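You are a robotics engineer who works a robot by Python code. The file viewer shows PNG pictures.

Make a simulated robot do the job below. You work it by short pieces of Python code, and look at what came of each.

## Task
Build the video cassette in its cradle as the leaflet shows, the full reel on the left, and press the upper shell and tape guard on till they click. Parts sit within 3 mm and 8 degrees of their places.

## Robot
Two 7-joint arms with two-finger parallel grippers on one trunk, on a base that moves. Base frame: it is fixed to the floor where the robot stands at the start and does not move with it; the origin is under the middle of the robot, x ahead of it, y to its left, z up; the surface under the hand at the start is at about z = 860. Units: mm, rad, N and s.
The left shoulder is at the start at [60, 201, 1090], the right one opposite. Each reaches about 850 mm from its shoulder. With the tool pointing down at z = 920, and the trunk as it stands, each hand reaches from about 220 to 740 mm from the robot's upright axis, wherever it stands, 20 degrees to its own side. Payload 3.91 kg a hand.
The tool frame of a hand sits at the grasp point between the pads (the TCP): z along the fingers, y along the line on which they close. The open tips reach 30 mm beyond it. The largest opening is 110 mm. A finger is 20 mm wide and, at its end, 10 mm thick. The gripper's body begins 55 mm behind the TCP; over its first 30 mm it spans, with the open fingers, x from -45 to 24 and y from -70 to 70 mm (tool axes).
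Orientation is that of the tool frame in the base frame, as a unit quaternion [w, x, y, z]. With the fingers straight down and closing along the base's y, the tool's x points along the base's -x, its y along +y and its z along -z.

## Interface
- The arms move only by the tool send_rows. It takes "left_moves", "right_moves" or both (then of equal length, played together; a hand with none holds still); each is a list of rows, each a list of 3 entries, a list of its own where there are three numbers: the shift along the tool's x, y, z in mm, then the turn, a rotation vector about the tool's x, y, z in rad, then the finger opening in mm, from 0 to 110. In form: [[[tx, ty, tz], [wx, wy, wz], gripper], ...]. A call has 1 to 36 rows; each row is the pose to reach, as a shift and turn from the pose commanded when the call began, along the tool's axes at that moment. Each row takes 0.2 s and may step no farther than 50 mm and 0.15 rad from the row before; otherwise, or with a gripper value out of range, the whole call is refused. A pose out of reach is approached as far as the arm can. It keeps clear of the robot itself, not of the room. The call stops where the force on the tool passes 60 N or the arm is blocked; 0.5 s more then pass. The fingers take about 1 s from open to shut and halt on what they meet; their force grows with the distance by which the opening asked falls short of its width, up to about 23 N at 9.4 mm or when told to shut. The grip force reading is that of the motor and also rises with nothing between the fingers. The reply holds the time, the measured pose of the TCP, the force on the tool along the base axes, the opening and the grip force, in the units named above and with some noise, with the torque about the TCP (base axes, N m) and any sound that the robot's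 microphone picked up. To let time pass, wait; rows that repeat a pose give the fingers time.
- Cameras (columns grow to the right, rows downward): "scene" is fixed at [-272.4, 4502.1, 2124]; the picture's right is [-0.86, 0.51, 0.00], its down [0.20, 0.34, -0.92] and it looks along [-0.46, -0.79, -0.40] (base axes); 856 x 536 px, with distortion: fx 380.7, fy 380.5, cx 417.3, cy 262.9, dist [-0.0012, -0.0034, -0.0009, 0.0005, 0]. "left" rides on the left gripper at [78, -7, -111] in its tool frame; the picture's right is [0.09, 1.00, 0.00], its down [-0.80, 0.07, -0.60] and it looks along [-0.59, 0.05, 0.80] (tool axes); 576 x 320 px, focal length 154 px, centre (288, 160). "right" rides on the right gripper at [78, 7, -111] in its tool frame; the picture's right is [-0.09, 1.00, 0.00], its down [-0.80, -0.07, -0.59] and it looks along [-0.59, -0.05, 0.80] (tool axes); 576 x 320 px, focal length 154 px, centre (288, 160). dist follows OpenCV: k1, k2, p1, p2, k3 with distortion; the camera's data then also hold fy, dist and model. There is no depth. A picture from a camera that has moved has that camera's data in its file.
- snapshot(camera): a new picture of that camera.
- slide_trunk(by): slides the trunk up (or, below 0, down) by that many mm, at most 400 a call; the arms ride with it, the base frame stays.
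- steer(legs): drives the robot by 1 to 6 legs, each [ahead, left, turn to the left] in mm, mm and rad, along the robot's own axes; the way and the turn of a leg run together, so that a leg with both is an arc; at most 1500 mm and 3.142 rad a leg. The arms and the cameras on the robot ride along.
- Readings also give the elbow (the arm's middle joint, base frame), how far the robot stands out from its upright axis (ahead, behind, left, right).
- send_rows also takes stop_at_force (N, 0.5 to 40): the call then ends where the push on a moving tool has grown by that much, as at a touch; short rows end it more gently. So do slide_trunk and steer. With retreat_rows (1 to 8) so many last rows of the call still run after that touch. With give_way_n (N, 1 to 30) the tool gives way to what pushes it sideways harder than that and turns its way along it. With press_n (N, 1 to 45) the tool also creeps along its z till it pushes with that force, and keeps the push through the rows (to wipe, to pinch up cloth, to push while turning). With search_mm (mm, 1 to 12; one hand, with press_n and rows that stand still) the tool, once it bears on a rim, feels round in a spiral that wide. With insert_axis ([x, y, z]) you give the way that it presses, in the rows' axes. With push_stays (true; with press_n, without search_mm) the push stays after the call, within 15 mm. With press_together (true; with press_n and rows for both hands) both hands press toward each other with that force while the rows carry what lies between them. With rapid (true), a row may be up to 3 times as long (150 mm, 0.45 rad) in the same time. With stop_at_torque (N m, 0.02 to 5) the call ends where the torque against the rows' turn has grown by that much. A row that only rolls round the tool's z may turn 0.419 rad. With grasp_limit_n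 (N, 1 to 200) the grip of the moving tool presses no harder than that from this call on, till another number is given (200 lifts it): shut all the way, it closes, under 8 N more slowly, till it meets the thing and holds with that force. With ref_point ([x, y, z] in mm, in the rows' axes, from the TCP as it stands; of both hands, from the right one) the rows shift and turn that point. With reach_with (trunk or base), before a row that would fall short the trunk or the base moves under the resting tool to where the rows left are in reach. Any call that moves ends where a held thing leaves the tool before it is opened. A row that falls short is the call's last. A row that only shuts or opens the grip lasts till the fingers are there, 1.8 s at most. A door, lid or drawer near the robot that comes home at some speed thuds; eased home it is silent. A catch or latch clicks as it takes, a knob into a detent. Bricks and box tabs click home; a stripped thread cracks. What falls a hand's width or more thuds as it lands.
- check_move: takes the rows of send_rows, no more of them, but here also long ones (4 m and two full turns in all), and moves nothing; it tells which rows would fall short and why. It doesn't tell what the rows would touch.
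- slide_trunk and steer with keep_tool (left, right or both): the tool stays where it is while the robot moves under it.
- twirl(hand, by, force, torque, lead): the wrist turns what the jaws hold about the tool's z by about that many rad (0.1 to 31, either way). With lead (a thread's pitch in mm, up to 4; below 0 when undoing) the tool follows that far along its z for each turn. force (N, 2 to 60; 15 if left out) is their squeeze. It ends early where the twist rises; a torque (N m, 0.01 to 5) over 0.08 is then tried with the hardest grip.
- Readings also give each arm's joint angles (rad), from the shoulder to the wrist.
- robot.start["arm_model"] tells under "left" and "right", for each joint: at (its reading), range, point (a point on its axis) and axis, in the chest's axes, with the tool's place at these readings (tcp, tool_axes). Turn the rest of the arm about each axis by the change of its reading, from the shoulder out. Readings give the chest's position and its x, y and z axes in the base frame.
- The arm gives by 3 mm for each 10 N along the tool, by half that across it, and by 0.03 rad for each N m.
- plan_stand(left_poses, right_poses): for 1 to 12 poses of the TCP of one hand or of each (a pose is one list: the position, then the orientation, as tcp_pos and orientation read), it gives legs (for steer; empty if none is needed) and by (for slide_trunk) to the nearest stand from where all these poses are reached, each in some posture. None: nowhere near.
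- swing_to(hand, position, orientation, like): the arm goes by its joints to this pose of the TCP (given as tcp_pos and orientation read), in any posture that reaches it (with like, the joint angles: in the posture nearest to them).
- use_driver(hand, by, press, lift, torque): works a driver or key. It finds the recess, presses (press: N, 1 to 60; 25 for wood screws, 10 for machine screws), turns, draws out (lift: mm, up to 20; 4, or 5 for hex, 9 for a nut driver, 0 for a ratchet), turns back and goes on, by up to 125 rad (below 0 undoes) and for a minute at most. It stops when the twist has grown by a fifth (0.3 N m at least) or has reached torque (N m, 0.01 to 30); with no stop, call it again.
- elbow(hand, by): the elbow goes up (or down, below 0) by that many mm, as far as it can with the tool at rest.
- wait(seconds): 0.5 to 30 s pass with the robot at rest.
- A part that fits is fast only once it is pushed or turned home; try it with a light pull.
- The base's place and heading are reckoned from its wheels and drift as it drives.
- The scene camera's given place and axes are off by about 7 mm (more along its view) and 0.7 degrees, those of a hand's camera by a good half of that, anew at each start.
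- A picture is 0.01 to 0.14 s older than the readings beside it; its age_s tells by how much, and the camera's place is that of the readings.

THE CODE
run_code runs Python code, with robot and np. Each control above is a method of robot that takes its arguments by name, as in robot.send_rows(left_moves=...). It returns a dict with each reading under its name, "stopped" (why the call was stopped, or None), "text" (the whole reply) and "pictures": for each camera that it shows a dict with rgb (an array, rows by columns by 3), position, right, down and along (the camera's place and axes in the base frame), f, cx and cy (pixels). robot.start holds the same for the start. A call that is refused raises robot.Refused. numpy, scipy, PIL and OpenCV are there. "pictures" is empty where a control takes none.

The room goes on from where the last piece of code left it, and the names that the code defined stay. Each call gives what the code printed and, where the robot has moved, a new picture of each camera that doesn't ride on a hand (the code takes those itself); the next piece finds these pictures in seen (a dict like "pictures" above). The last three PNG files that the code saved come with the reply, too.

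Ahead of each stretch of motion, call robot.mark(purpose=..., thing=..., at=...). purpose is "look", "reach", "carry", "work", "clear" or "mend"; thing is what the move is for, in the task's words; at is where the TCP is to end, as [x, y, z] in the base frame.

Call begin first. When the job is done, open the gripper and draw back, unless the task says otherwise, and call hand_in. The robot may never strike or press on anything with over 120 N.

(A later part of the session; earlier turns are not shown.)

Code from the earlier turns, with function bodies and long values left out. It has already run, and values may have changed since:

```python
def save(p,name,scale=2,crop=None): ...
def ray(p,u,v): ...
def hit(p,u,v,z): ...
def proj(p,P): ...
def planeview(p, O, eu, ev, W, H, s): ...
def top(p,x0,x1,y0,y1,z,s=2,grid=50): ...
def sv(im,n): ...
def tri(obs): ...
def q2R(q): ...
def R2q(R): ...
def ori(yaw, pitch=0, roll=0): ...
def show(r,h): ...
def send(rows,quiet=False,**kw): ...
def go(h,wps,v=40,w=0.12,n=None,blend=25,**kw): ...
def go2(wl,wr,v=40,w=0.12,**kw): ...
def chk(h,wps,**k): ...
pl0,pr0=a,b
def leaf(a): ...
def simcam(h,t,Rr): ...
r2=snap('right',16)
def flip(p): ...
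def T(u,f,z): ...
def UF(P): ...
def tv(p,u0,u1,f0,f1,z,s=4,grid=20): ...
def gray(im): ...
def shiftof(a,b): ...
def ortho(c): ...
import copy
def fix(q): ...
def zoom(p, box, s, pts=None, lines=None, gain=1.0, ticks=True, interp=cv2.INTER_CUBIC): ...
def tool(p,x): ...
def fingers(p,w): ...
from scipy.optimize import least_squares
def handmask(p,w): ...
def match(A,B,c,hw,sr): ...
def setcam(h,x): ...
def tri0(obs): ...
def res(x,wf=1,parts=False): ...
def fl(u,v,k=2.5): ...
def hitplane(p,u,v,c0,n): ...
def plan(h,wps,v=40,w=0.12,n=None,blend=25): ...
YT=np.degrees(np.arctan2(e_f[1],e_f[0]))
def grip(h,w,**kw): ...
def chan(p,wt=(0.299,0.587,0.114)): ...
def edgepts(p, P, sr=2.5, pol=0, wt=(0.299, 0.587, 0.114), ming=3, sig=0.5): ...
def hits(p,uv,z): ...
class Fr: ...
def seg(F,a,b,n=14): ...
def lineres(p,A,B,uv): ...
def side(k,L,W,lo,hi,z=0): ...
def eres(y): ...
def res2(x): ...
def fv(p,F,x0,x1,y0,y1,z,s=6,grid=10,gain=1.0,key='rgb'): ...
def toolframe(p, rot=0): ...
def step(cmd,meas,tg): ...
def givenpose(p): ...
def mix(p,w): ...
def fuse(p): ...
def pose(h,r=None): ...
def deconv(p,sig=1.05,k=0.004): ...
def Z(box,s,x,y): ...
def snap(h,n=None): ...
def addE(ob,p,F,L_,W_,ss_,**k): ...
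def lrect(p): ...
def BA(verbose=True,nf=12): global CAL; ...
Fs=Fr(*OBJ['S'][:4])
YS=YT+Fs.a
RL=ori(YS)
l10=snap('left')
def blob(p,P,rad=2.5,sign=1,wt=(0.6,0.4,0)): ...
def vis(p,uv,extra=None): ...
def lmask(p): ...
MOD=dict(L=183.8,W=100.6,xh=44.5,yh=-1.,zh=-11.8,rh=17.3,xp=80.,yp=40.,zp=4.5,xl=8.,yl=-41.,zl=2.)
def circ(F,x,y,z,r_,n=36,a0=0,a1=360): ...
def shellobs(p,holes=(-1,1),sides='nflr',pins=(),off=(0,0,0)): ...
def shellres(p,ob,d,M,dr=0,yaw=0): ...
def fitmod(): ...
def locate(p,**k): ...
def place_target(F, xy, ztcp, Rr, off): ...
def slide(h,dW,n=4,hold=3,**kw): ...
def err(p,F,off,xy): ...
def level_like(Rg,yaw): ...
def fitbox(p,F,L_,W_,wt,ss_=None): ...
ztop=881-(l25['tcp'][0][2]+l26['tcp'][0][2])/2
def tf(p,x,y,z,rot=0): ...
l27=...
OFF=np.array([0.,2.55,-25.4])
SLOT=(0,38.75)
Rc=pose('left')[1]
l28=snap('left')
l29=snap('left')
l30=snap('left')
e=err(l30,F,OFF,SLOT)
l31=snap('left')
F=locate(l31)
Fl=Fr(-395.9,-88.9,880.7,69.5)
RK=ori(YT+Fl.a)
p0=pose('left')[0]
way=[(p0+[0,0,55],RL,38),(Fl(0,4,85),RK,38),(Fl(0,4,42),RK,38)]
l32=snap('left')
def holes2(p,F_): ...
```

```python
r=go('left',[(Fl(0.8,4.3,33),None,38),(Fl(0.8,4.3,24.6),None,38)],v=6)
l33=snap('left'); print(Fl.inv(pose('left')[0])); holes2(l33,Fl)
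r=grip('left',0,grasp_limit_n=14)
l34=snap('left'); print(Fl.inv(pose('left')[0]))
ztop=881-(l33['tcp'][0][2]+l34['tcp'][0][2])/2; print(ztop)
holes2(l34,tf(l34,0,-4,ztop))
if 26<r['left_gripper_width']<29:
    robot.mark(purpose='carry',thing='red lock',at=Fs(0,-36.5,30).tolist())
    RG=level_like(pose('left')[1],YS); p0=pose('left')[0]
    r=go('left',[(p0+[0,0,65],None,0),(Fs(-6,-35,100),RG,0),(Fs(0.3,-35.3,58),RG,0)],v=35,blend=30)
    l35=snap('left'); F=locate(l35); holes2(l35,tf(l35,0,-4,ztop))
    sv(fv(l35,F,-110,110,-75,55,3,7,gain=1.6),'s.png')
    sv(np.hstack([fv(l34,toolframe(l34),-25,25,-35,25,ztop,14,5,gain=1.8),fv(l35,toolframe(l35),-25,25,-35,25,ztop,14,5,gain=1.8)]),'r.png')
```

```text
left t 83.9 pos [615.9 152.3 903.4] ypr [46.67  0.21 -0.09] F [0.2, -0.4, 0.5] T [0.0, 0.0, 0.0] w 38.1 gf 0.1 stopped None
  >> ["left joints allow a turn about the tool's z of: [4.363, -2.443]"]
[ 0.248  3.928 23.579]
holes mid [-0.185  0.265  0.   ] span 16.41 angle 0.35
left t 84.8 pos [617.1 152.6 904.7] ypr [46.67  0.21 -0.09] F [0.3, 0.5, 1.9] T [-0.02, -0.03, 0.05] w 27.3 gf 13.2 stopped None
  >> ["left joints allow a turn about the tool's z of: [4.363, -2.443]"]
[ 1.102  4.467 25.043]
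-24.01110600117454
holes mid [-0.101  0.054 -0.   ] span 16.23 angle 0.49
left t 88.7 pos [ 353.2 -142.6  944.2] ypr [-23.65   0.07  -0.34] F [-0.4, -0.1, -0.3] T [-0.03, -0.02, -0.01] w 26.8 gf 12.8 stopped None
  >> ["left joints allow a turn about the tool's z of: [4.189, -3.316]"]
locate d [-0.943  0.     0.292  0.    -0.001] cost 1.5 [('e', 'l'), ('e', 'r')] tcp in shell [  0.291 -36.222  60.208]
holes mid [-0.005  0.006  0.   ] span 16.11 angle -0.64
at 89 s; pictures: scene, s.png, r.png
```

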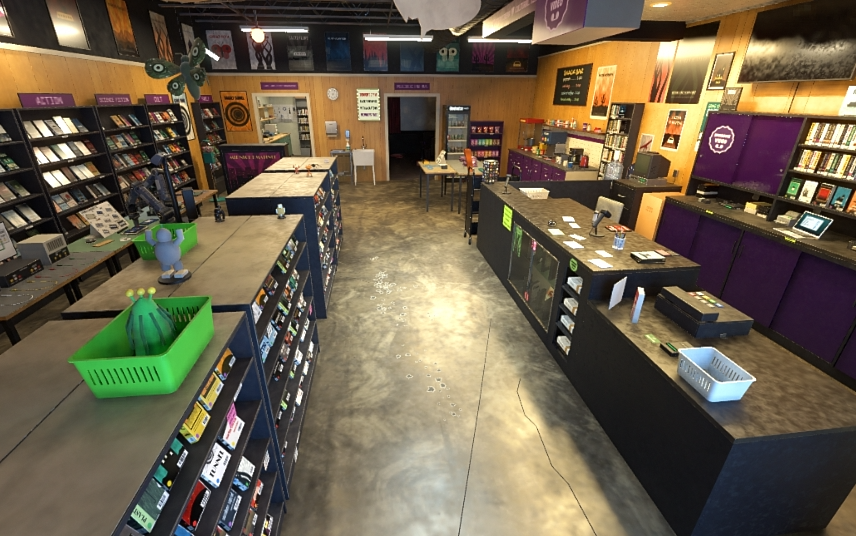

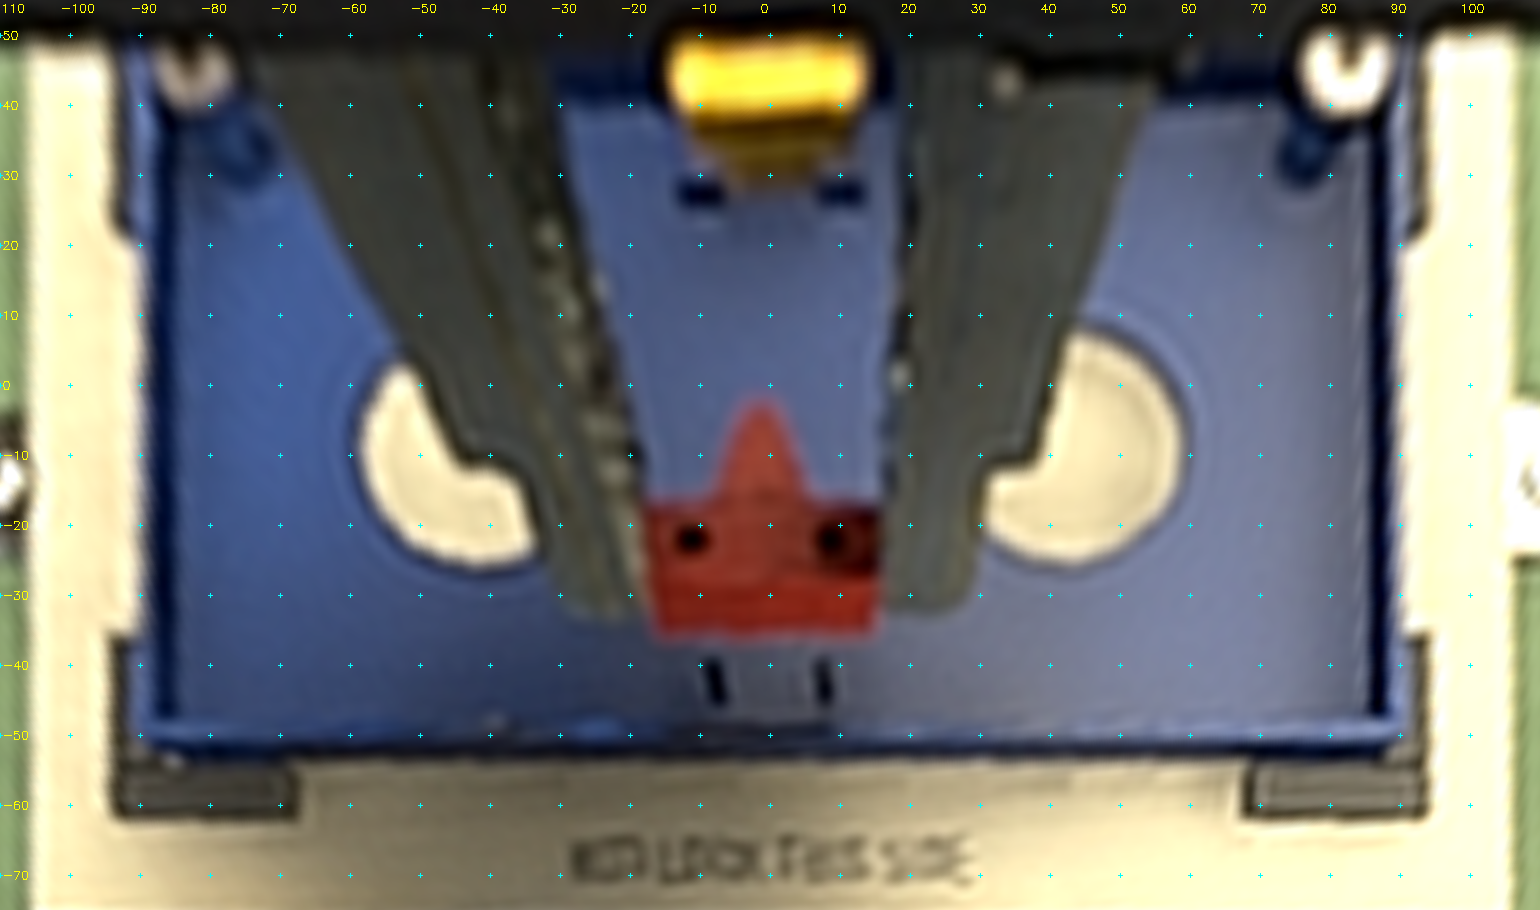

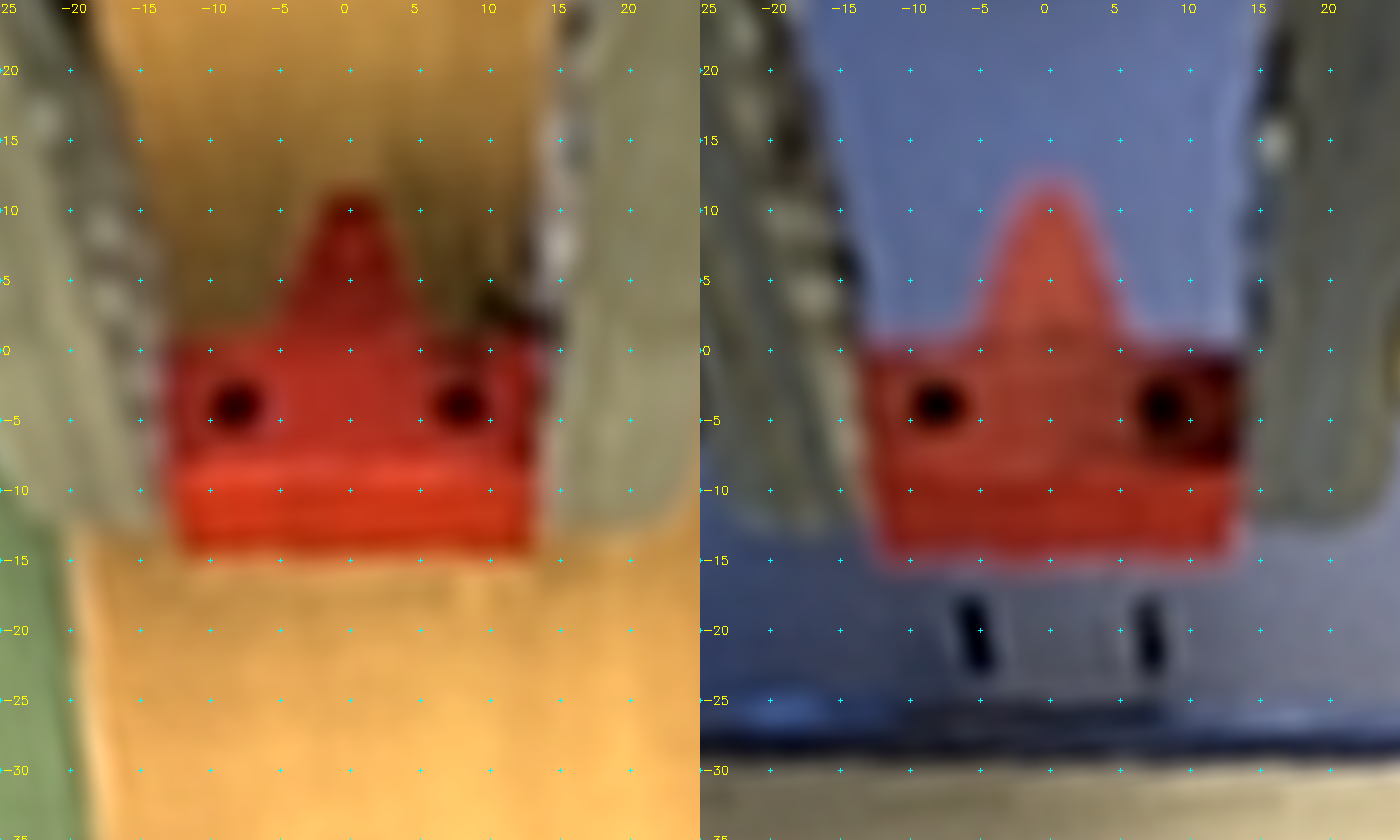

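```python
def shellobs(p,holes=(-1,1),sides='nflr',pins=(),off=(0,0,0),ok=None):
    F=copy.copy(Fs); F.o=Fs(np.array(off,float)); M=MOD; ob=[]
    V=lambda uv: vis(p,uv)&(ok(uv) if ok else True)
    for sg in holes:
        uv=edgepts(p,circ(F,sg*M['xh'],M['yh'],M['zh'],M['rh'],n=60),wt=(0.6,0.4,0),ming=8); uv=uv[V(uv)]
        if len(uv)>10: ob.append(('h',sg,uv))
    for k in sides:
        lo,hi=(-60,60) if k in 'nf' else (-22,22)
        cF=Fs.inv(p['position']); outside={'n':cF[1]<-51,'f':cF[1]>51,'l':cF[0]<-93,'r':cF[0]>93}[k]
        P=seg(F,*side(k,M['L'],M['W'],lo,hi,-12.3 if outside else 0),16); P=P[V(proj(p,P))]
        if len(P)>3:
            uv=edgepts(p,P,wt=(0.5,0.5,-1) if not outside else (0.6,0.4,0))
            if len(uv)>3: ob.append(('b' if outside else 'e',k,uv))
    for k,sg in pins: ob.append((k,sg,blob(p,F(sg*M['x'+k],M['y'+k],M['z'+k]))))
    return ob
def shellres(p,ob,d,M,dr=0,yaw=0):
    q=dict(p); q['position']=p['position']+np.array(d)@Fs.M; out=[]; F=Fs if yaw==0 else Fr(*Fs.par[:3],Fs.a+yaw)
    for k,sg,uv in ob:
        if k=='h':
            X=F.inv(hits(q,uv,F.o[2]+M['zh'])); e=np.hypot(X[:,0]-sg*M['xh'],X[:,1]-M['yh'])-M['rh']-dr-0.12; out.append(e/0.25/6**.5)
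        elif k in 'eb':
            a,b=side(sg,M['L'],M['W'],-20,20,-12.3 if k=='b' else 0); e=lineres(q,F(a),F(b),uv); out.append(e/0.3/(len(e)/2)**.5)
        else: out.append((proj(q,F(sg*M['x'+k],M['y'+k],M['z'+k]))-uv)/0.25)
    return np.concatenate(out)
F=locate(l35,sides='lr'); F=locate(l35,holes=()); F=locate(l35)
OFF=np.array([0,-4.0,-24.]); LK=(0,MOD['yl']); err(l35,F,OFF,LK)
print([len(o[2]) for o in l35['ob']])
```

```text
locate d [-0.937 -1.1    0.202 -0.13   0.007] cost 3.7 [('h', 1), ('e', 'l'), ('e', 'r')] tcp in shell [  0.293 -37.322  60.118]
locate d [-0.935 -1.783  0.182 -0.    -0.001] cost 3.6 [('b', 'n'), ('e', 'l'), ('e', 'r')] tcp in shell [  0.3   -38.006  60.097]
locate d [-0.916 -1.565  0.34  -0.005 -0.04 ] cost 5.7 [('h', 1), ('b', 'n'), ('e', 'l'), ('e', 'r')] tcp in shell [  0.344 -37.787  60.256]
held at [  0.498 -41.776  36.254] err [-0.498  1.186]
[20, 16, 16, 16]
at 89 s; pictures: none, as the robot has not moved
```

```python
Rc=pose('left')[1]; LK=(0.1,MOD['yl']-0.15)
r=go('left',[(place_target(F,LK,52,Rc,OFF),None,0),(place_target(F,LK,44,Rc,OFF),None,0)],v=4)
l36=snap('left'); LK=(0,MOD['yl']); locate(l36,sides='lr'); locate(l36,holes=()); F=locate(l36); e=err(l36,F,OFF,LK)
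sv(fv(l36,F,-110,110,-75,55,-10.5,7,gain=1.6),'s.png')
```

```text
left t 90.4 pos [ 355.7 -141.9  927.8] ypr [-23.65   0.05  -0.22] F [-0.4, -0.7, -0.2] T [0.01, 0.01, 0.03] w 26.8 gf 12.5 stopped None
  >> ["left joints allow a turn about the tool's z of: [4.189, -3.316]"]
locate d [-1.147 -1.098  0.936 -0.189  0.01 ] cost 4.2 [('h', 1), ('e', 'l'), ('e', 'r')] tcp in shell [ -0.656 -35.889  43.617]
locate d [-1.154 -2.051  0.886  0.     0.   ] cost 4.6 [('b', 'n'), ('e', 'l'), ('e', 'r')] tcp in shell [ -0.656 -36.843  43.568]
locate d [-1.11  -1.755  1.14   0.01  -0.062] cost 7.8 [('h', 1), ('b', 'n'), ('e', 'l'), ('e', 'r')] tcp in shell [ -0.573 -36.547  43.821]
held at [ -0.441 -40.536  19.82 ] err [ 0.441 -0.054]
at 90 s; pictures: scene, s.png
```

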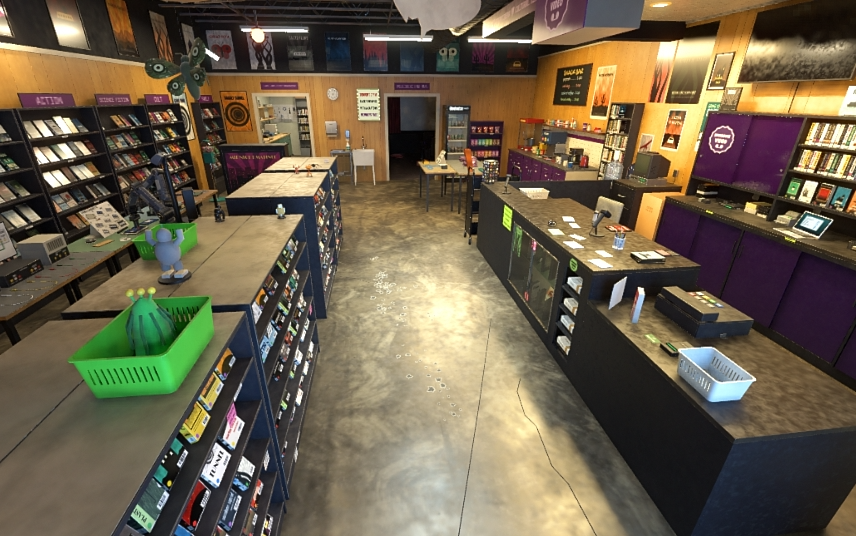

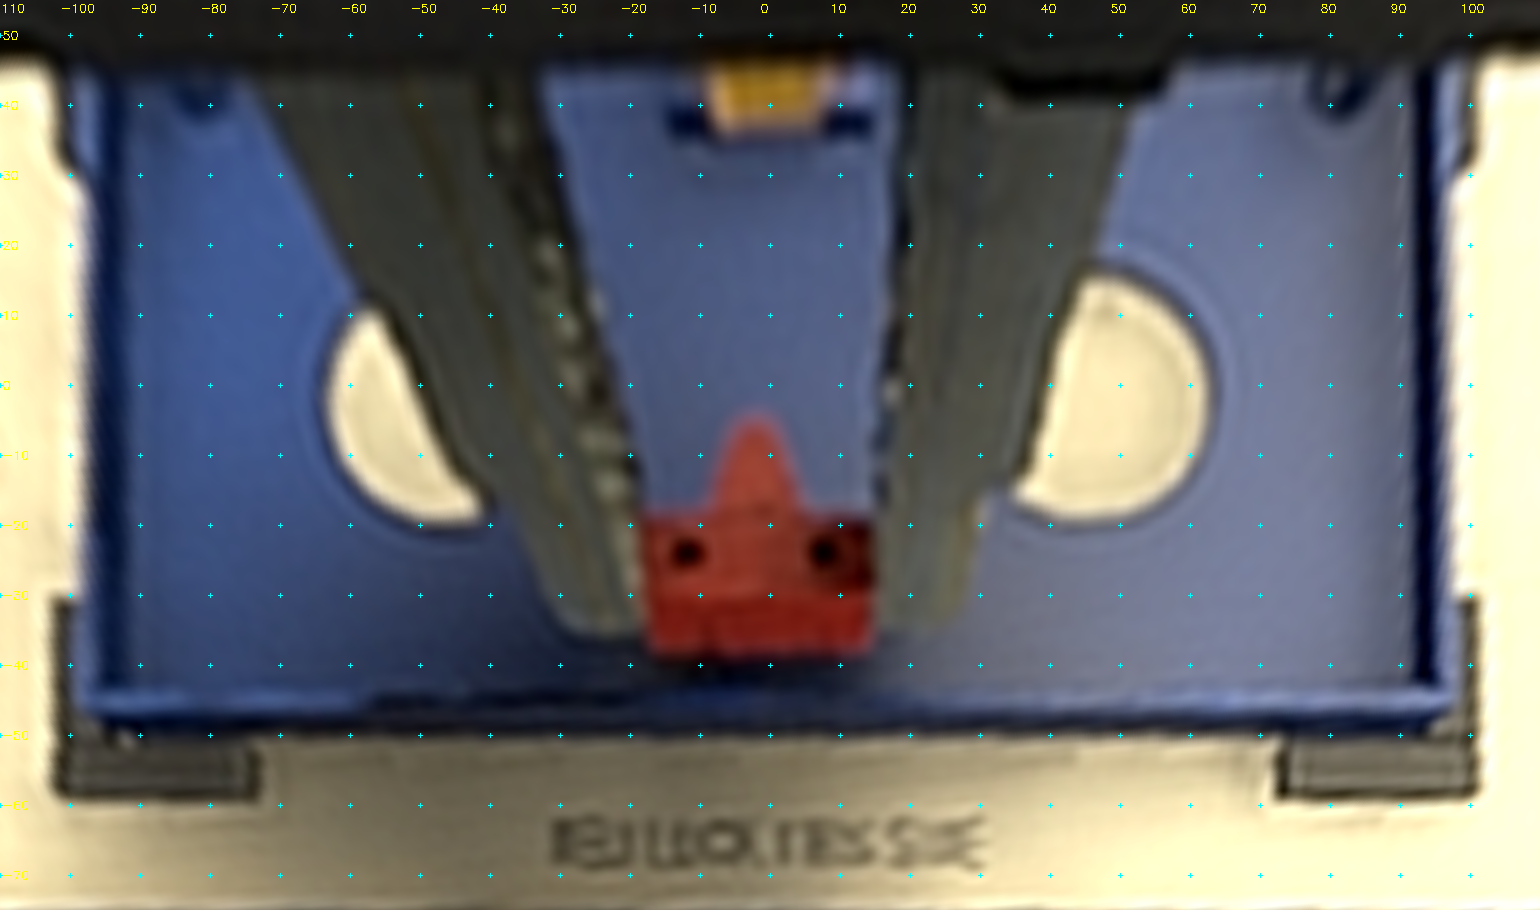

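```python
r=slide('left',np.zeros(3),n=2,hold=6,press_n=2)
l37=snap('left'); F=locate(l37); e=err(l37,F,OFF,LK); holes2(l37,tf(l37,0,-4,ztop))
sv(fv(l37,F,-110,110,-75,55,-10.5,7,gain=1.6),'s.png')
```

```text
left t 92.2 pos [ 355.2 -141.4  926.5] ypr [-23.65   0.07  -0.34] F [-0.8, -0.3, 3.1] T [0.0, 0.05, -0.01] w 26.8 gf 12.6 stopped None
  >> ["left joints allow a turn about the tool's z of: [4.189, -3.316]"]
locate d [-0.643 -1.542  0.027  0.023 -0.074] cost 5.9 [('h', 1), ('b', 'n'), ('e', 'l'), ('e', 'r')] tcp in shell [ -0.619 -36.145  42.298]
held at [ -0.445 -40.13   18.296] err [ 0.445 -0.46 ]
holes mid [-0.047  0.039  0.   ] span 16.14 angle -0.07
at 92 s; pictures: scene, s.png
```

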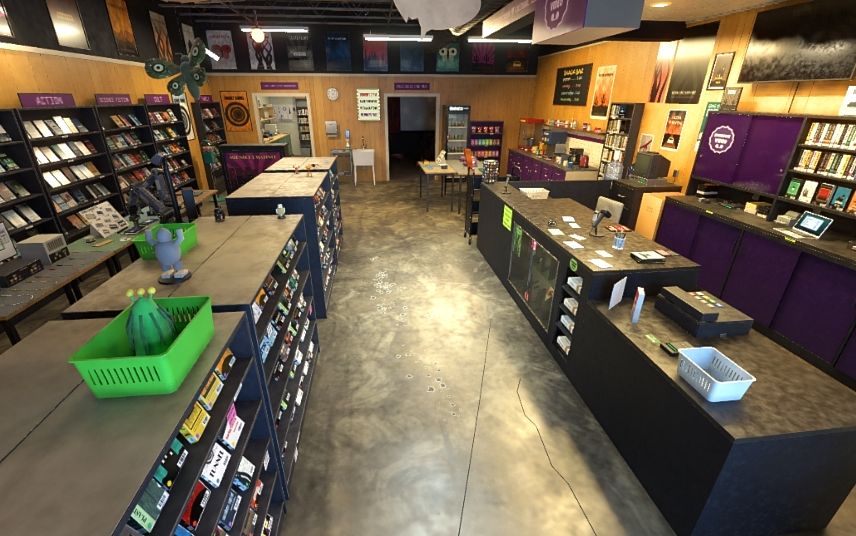

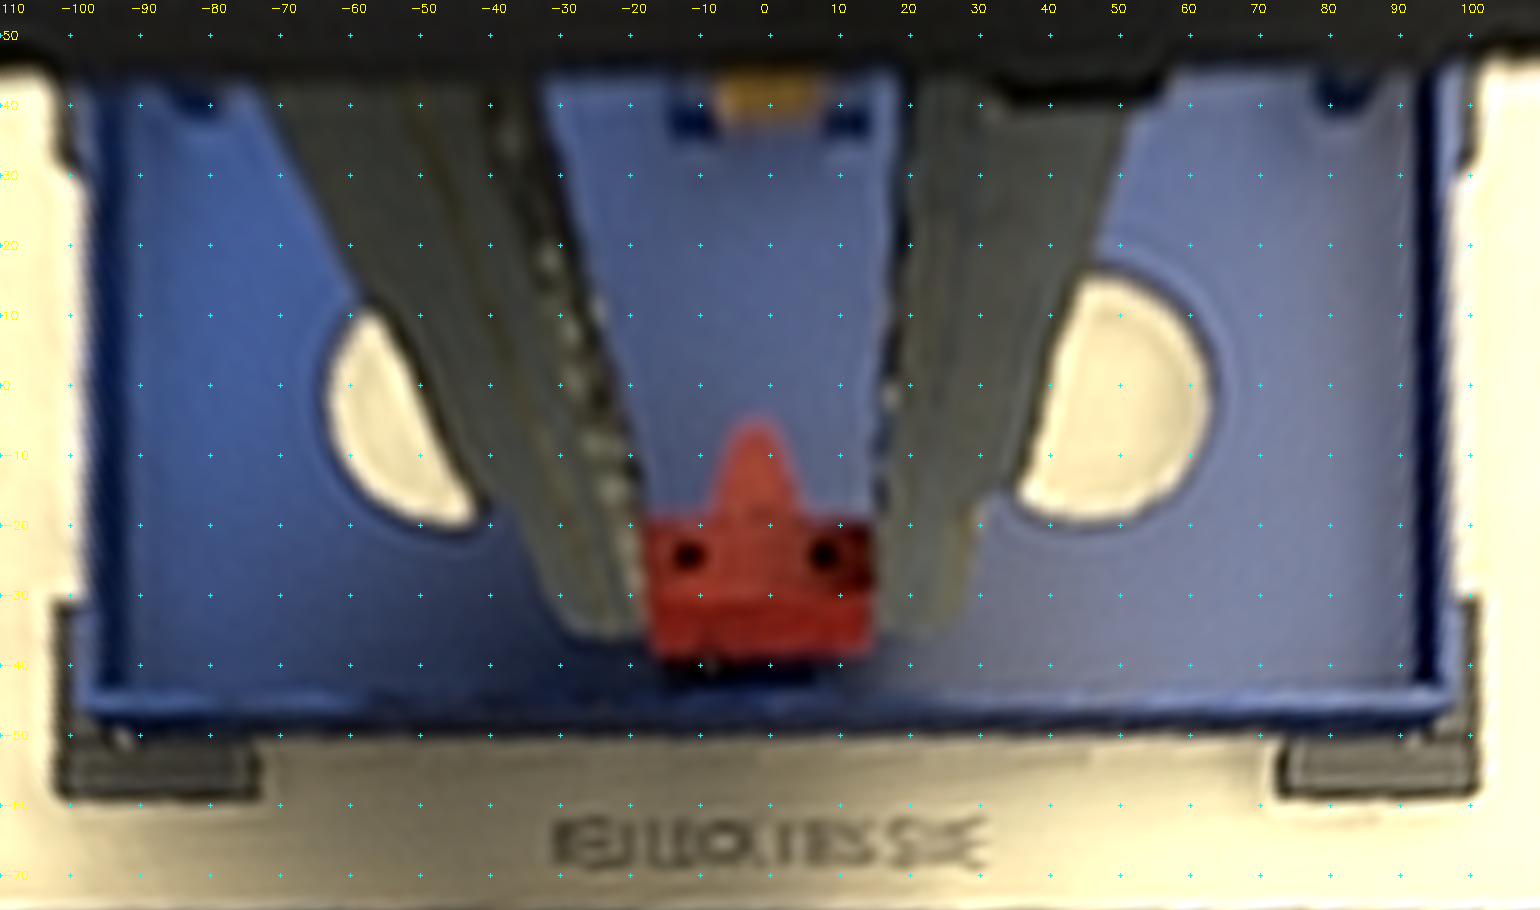

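```python
r=slide('left',np.array([0.3,-0.7,0])@F.M,n=3,hold=4,press_n=2)
l38=snap('left'); F=locate(l38); e=err(l38,F,OFF,LK); holes2(l38,tf(l38,0,-4,ztop))
sv(fv(l38,F,-110,110,-75,55,-10.5,7,gain=1.6),'s.png')
```

```text
left t 94.1 pos [ 353.  -142.2  924.2] ypr [-23.65  -0.04  -0.36] F [-1.5, 0.5, 0.4] T [0.03, 0.05, -0.02] w 26.8 gf 13.3 stopped None
  >> ["left joints allow a turn about the tool's z of: [4.189, -3.316]"]
locate d [-0.778 -1.235  0.914  0.044 -0.053] cost 6.4 [('h', 1), ('b', 'n'), ('e', 'l'), ('e', 'r')] tcp in shell [ -0.312 -37.227  40.421]
held at [ -0.159 -41.243  16.424] err [0.159 0.653]
holes mid [-0.05   0.059 -0.   ] span 16.08 angle -0.07
at 94 s; pictures: scene, s.png
```

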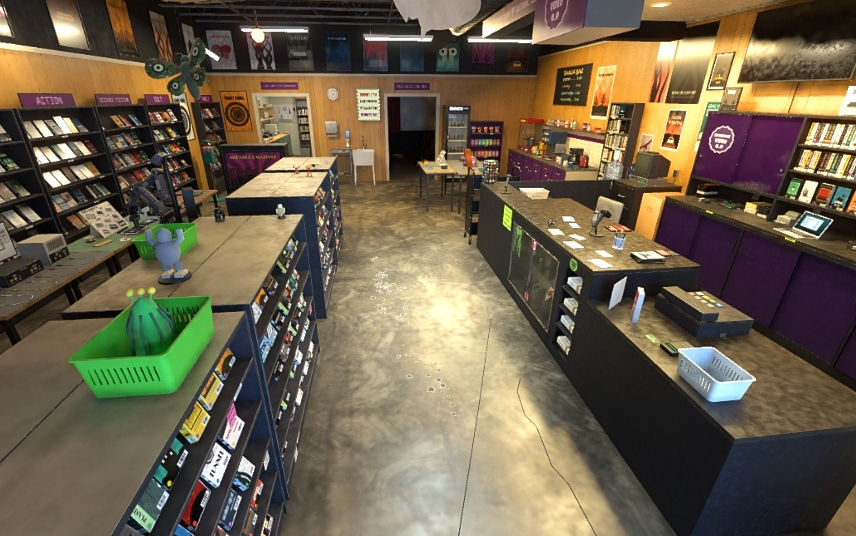

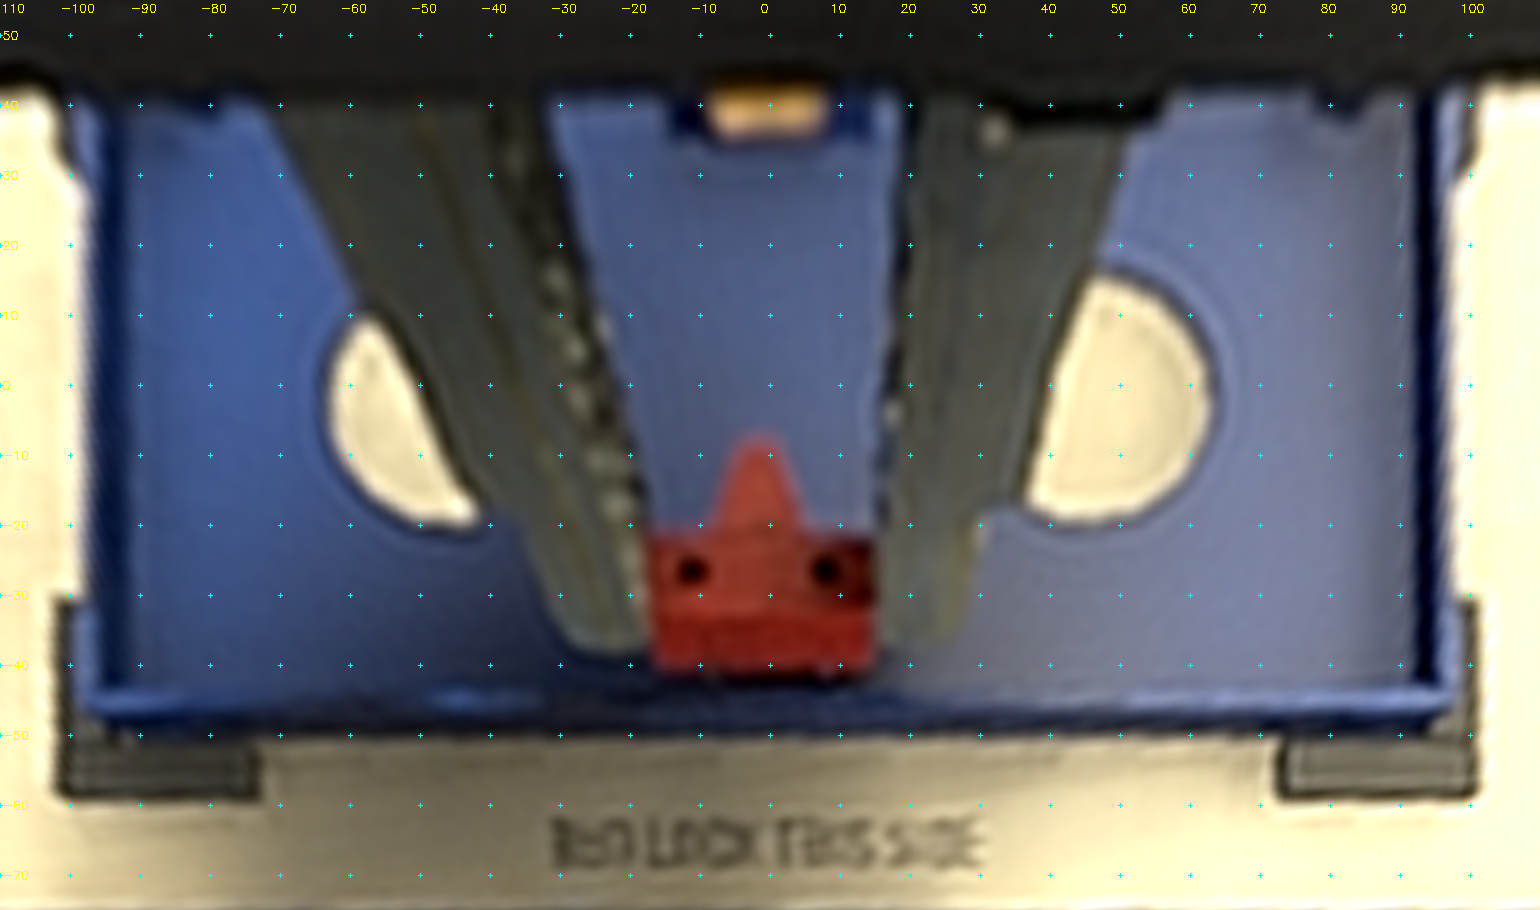

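```python
p0=pose('left')[0]
r=go('left',[(p0+[0,0,-14],None,0)],v=2,stop_at_force=4)
l39=snap('left'); F=locate(l39); e=err(l39,F,OFF,LK); holes2(l39,tf(l39,0,-4,ztop))
sv(fv(l39,F,-110,110,-75,55,4.5,7,gain=1.6),'s.png')
sv(np.hstack([tv(l32,-375,-255,0,120,881,6,10),tv(r2,-375,-255,0,120,881,6,10)]),'r.png')
sv(np.hstack([tv(l10,-345,-225,-285,-165,881,6,10),tv(pr0,-345,-225,-285,-165,881,6,10)]),'l.png')
```

```text
left t 96.2 pos [ 354.3 -142.8  915.4] ypr [-23.65  -0.07  -0.25] F [-0.8, 0.2, 0.0] T [0.0, 0.03, -0.02] w 26.8 gf 12.9 stopped stopped in row 8 (left hand): the force on the tool changed by as much as was asked; the commanded pose now lies on the row's line, as far along as the tool got
  >> ["left joints allow a turn about the tool's z of: [4.189, -3.316]", "stopped in row 8 (left hand): the force on the tool changed by as much as was asked; the commanded pose now lies on the row's line, as far along as the tool got"]
locate d [-1.363 -1.54   0.693 -0.071 -0.054] cost 6.1 [('h', 1), ('b', 'n'), ('e', 'l'), ('e', 'r')] tcp in shell [  0.077 -37.425  30.544]
held at [  0.198 -41.433   6.546] err [-0.198  0.843]
holes mid [-0.218  0.291  0.   ] span 16.5 angle -2.24
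at 96 s; pictures: scene, s.png, r.png, l.png
```

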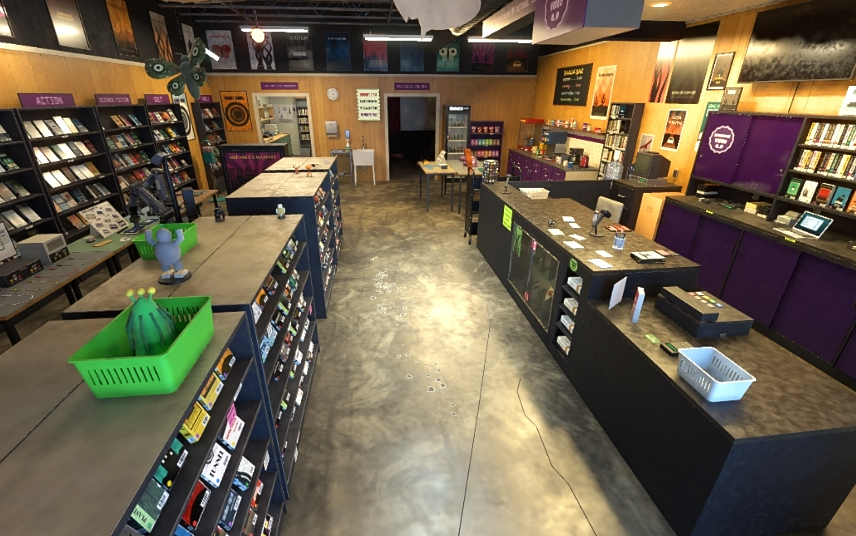

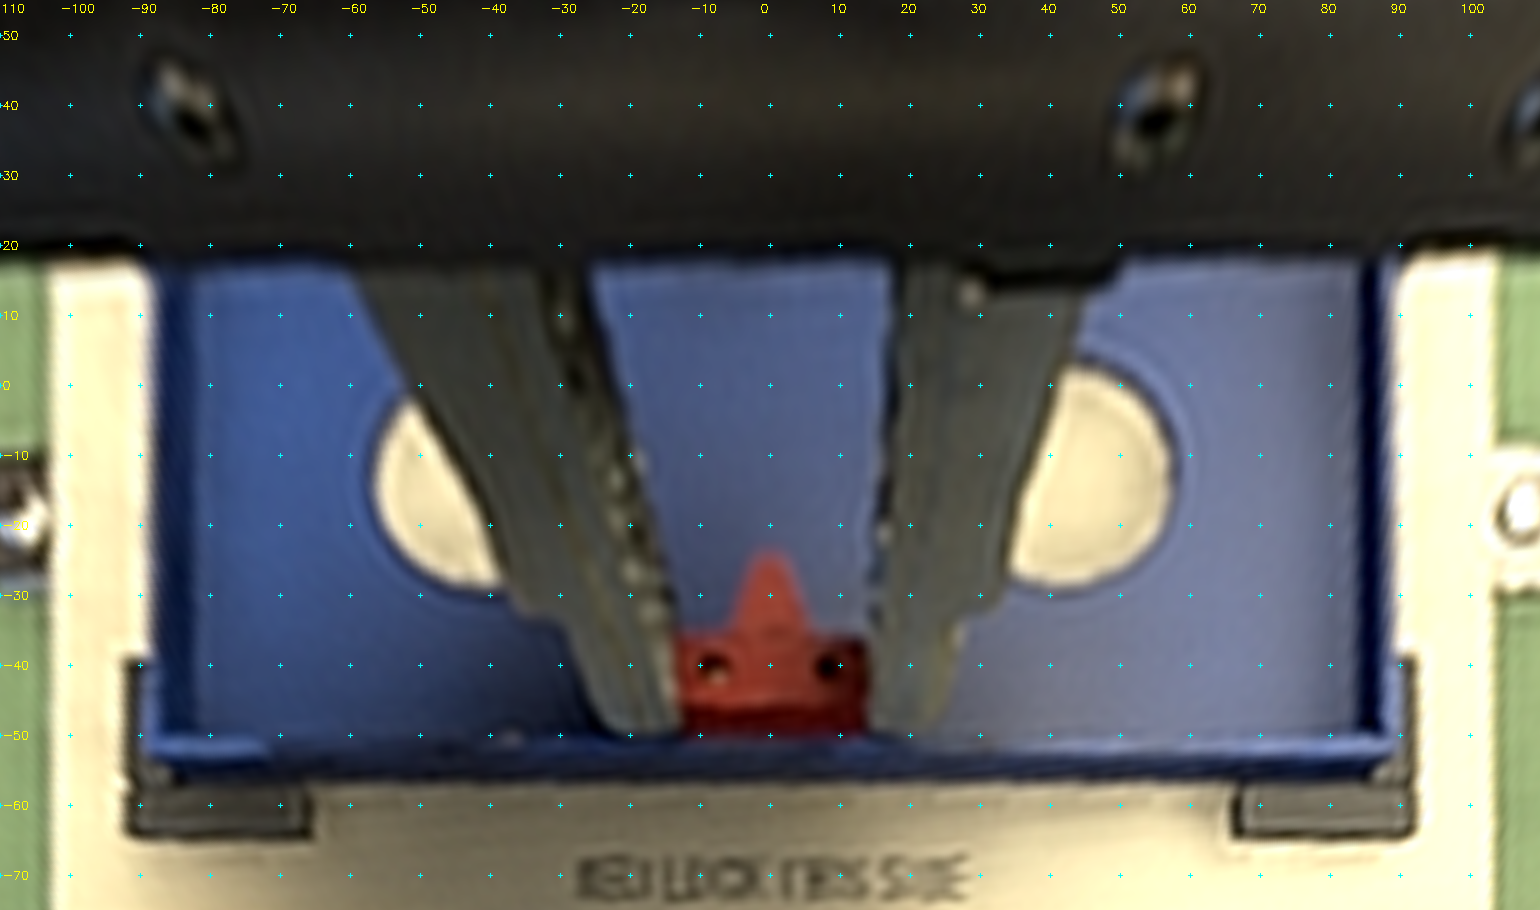

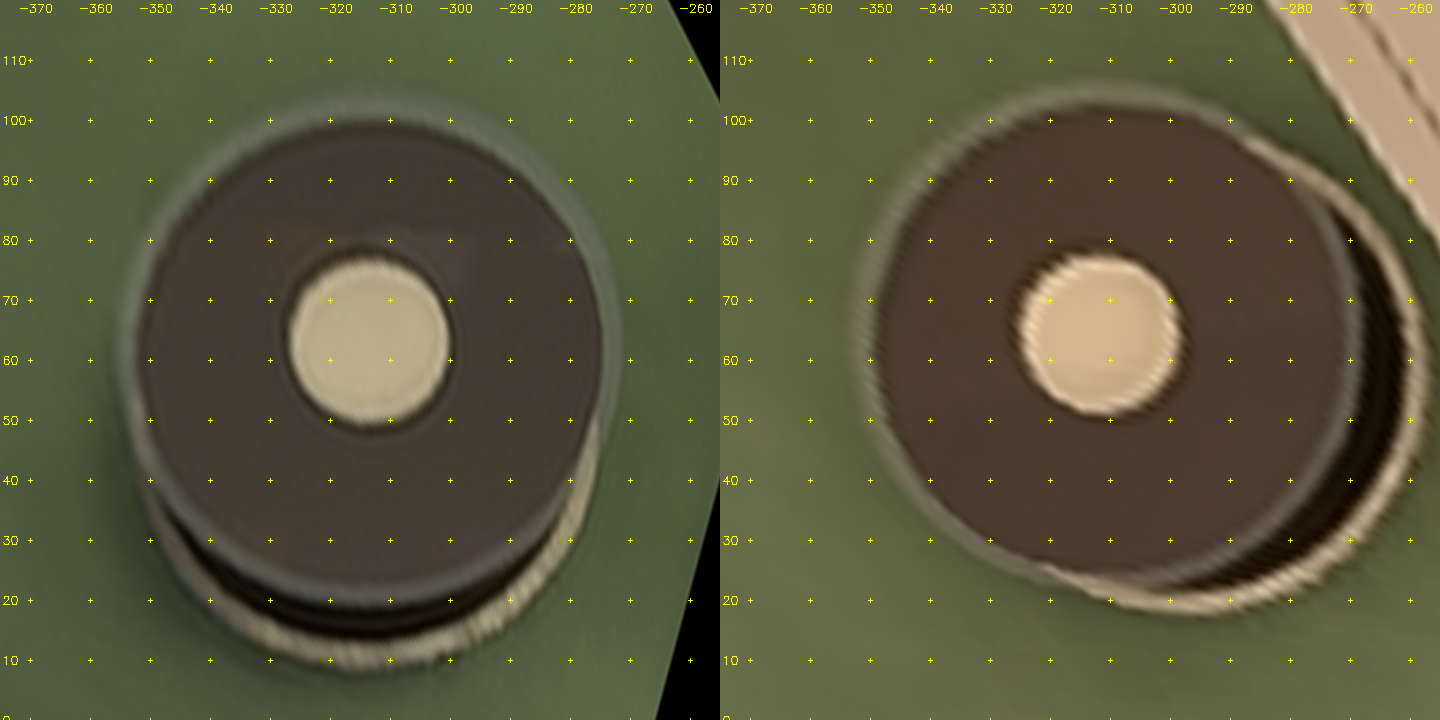

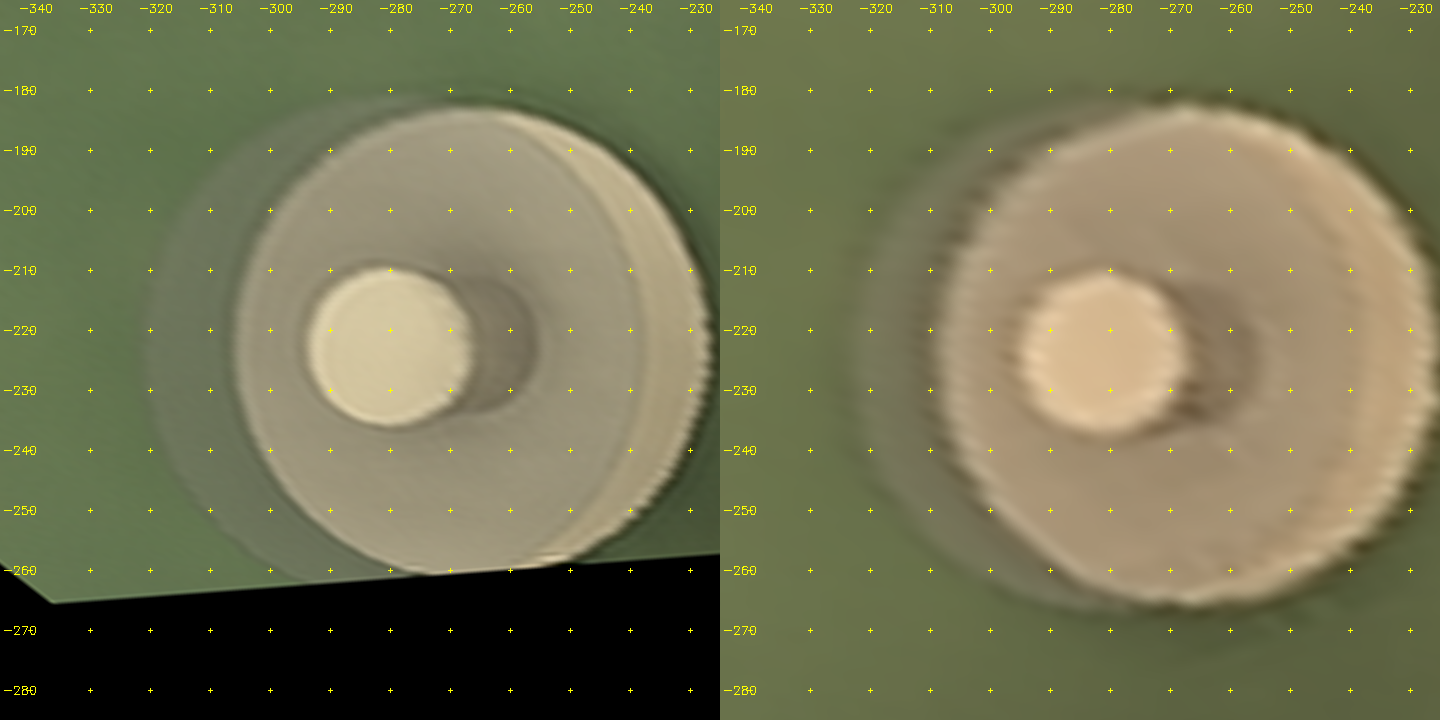

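```python
robot.mark(purpose='clear',thing='red lock',at=F(0,-37,85).tolist())
r=grip('left',40)
l40=snap('left'); F=locate(l40)
sv(fv(l40,F,-110,110,-75,55,5.5,7,gain=1.6),'s.png')
def fitcirc(p,P0,r_,wt=(0.4,0.4,0.2),n=48,nrm=(0,0,1),sr=2.5,usevis=True):
    F_=Fr(0,0,0,0); F_.o=np.array(P0,float)
    for it in range(2):
        uv=edgepts(p,circ(F_,0,0,0,r_,n),wt=wt,ming=4,sr=sr); uv=uv[vis(p,uv)] if usevis else uv
        X=F_.inv(hits(p,uv,F_.o[2])); o=least_squares(lambda x:np.hypot(X[:,0]-x[0],X[:,1]-x[1])-x[2],[0,0,r_],loss='soft_l1',f_scale=0.2)
        F_.o=F_(o.x[0],o.x[1],0); r_=o.x[2]
    return F_.o,r_
r2['w']=20
obs=[]
for p in (l32,r2):
    c,rr=fitcirc(p,T(-313,64,880),13.3); print(UF(c),rr); obs.append((p,*proj(p,c)))
X,e=tri(obs); print(UF(X),e); RF=X
for pitch in (8,12,15,18):
    Rr=ori(YS,pitch); t=RF+[0,0,-1.5]-Rr.apply([4,0,25]); print(pitch,t,end=' ')
    chk('left',[(pose('left')[0]+[0,0,55],None,60),(t+[0,0,60],Rr,98),(t,Rr,98)])
```

```text
left t 96.9 pos [ 353.8 -141.9  915.2] ypr [-23.65  -0.07  -0.25] F [-0.1, 0.2, 0.6] T [0.0, 0.01, 0.05] w 40.4 gf 0.0 stopped None
  >> ["left joints allow a turn about the tool's z of: [4.189, -3.316]"]
locate d [-0.315 -1.737  0.157  0.    -0.   ] cost 1.4 [('b', 'n'), ('e', 'l'), ('e', 'r')] tcp in shell [ -0.39  -37.131  30.66 ]
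[-313.392   64.236  880.   ] 13.340472586942694
[-312.663   64.76   880.   ] 13.096480844194383
[-313.352   65.061  879.3  ] [[-0.0, 0.0], [-0.0, -0.0]]
8 [722.941  13.705 903.113] 15 left hand would fall short: row 13, 14, 15 (row 13: joint 4 at its end (1 is at the shoulder); short by 27.0 mm and 0.0 rad; no clear posture reaches the last pose from here; it does with the base 100.0 mm ahead and 0.0 to the left; it does with the tool turned by [0.192, -0.489, 0.052] rad about the base axes; with reach_with the robot looks for a place from which the rows are in reach)
12 [721.324  14.42  903.085] 15 every row is in reach
15 [720.116  14.954 902.983] 15 every row is in reach
18 [718.913  15.485 902.812] 15 every row is in reach
at 97 s; pictures: scene, s.png
```

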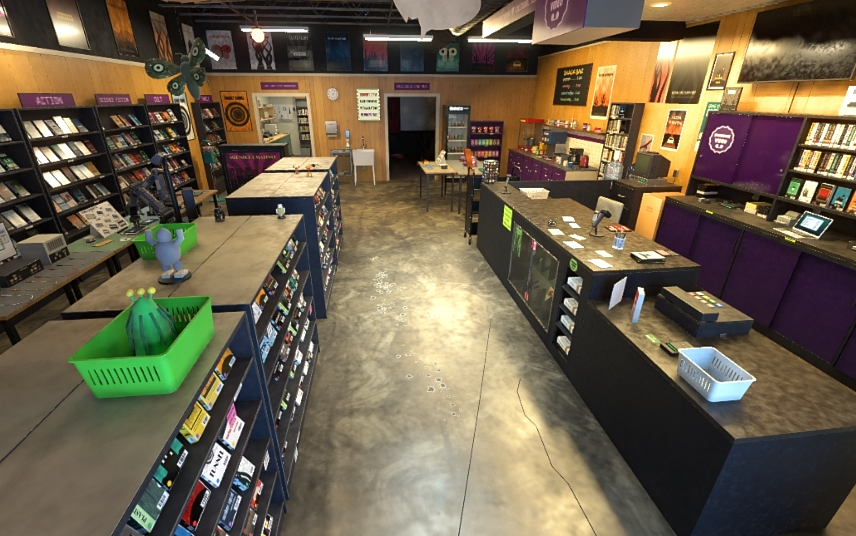

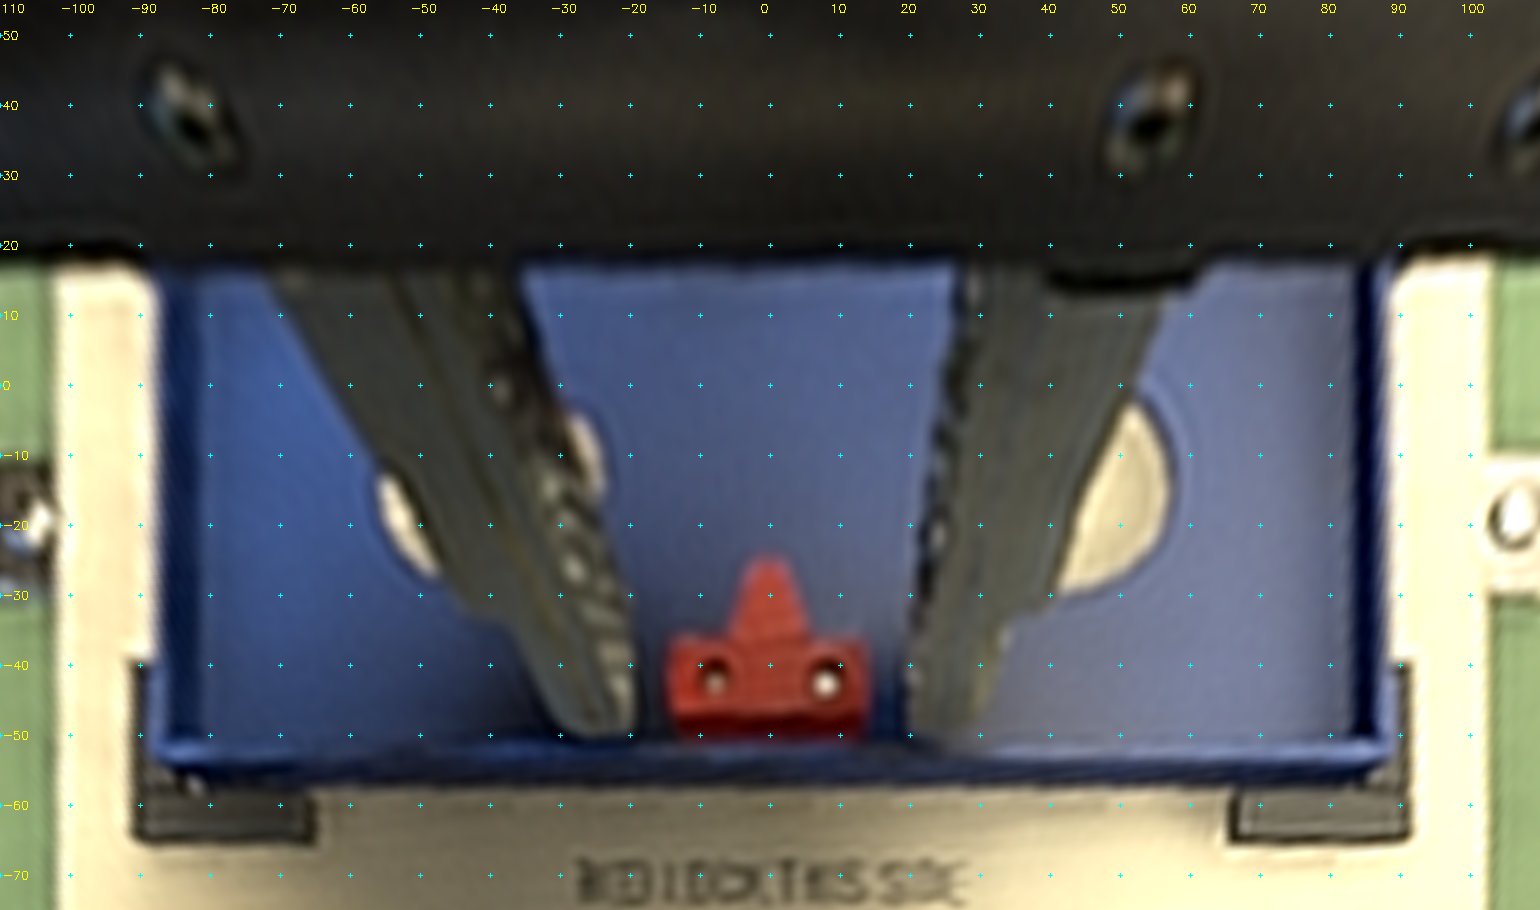

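```python
RR_=ori(YS,16); CP=np.array([3,0,25.3]); tg=RF+[0,0,-1]-RR_.apply(CP)
robot.mark(purpose='reach',thing='full reel',at=tg.tolist())
p0=pose('left')[0]
way=[(p0+[0,0,55],None,44),(T(-315,-70,965),ori(YS,12),98),(tg+[0,0,45],RR_,98),(tg+[0,0,20],RR_,98)]
chk('left',way,v=35,blend=40)
r=go('left',way,v=35,blend=40)
l41=snap('left'); print(UF(pose('left')[0]),UF(tg),r['left_joint angles'])
c,rr=fitcirc(l41,RF,13.3); print(UF(c),rr); obs.append((l41,*proj(l41,c))); X,e=tri(obs); print(UF(X),e)
save(flip(l41),'l.png',2.5); sv(tv(l41,-395,-235,0,120,879,8,10),'r.png')
```

```text
18 every row is in reach
left t 101.0 pos [719.2  12.7 921.7] ypr [-24.23  16.04  -0.21] F [0.1, 0.3, -0.7] T [0.01, 0.03, 0.01] w 98.0 gf 0.0 stopped None
  >> ["left joints allow a turn about the tool's z of: [2.967, -3.142]"]
[-310.712   62.086  921.875] [-313.41    60.972  903.447] [-0.269, 1.367, -0.017, 0.517, -0.302, 1.086, -0.082]
[-312.895   64.197  879.3  ] 13.211798189514168
[-313.143   64.824  879.2  ] [[0.0, -0.3], [-0.1, -0.2], [0.2, 0.4]]
at 101 s; pictures: scene, l.png, r.png
```

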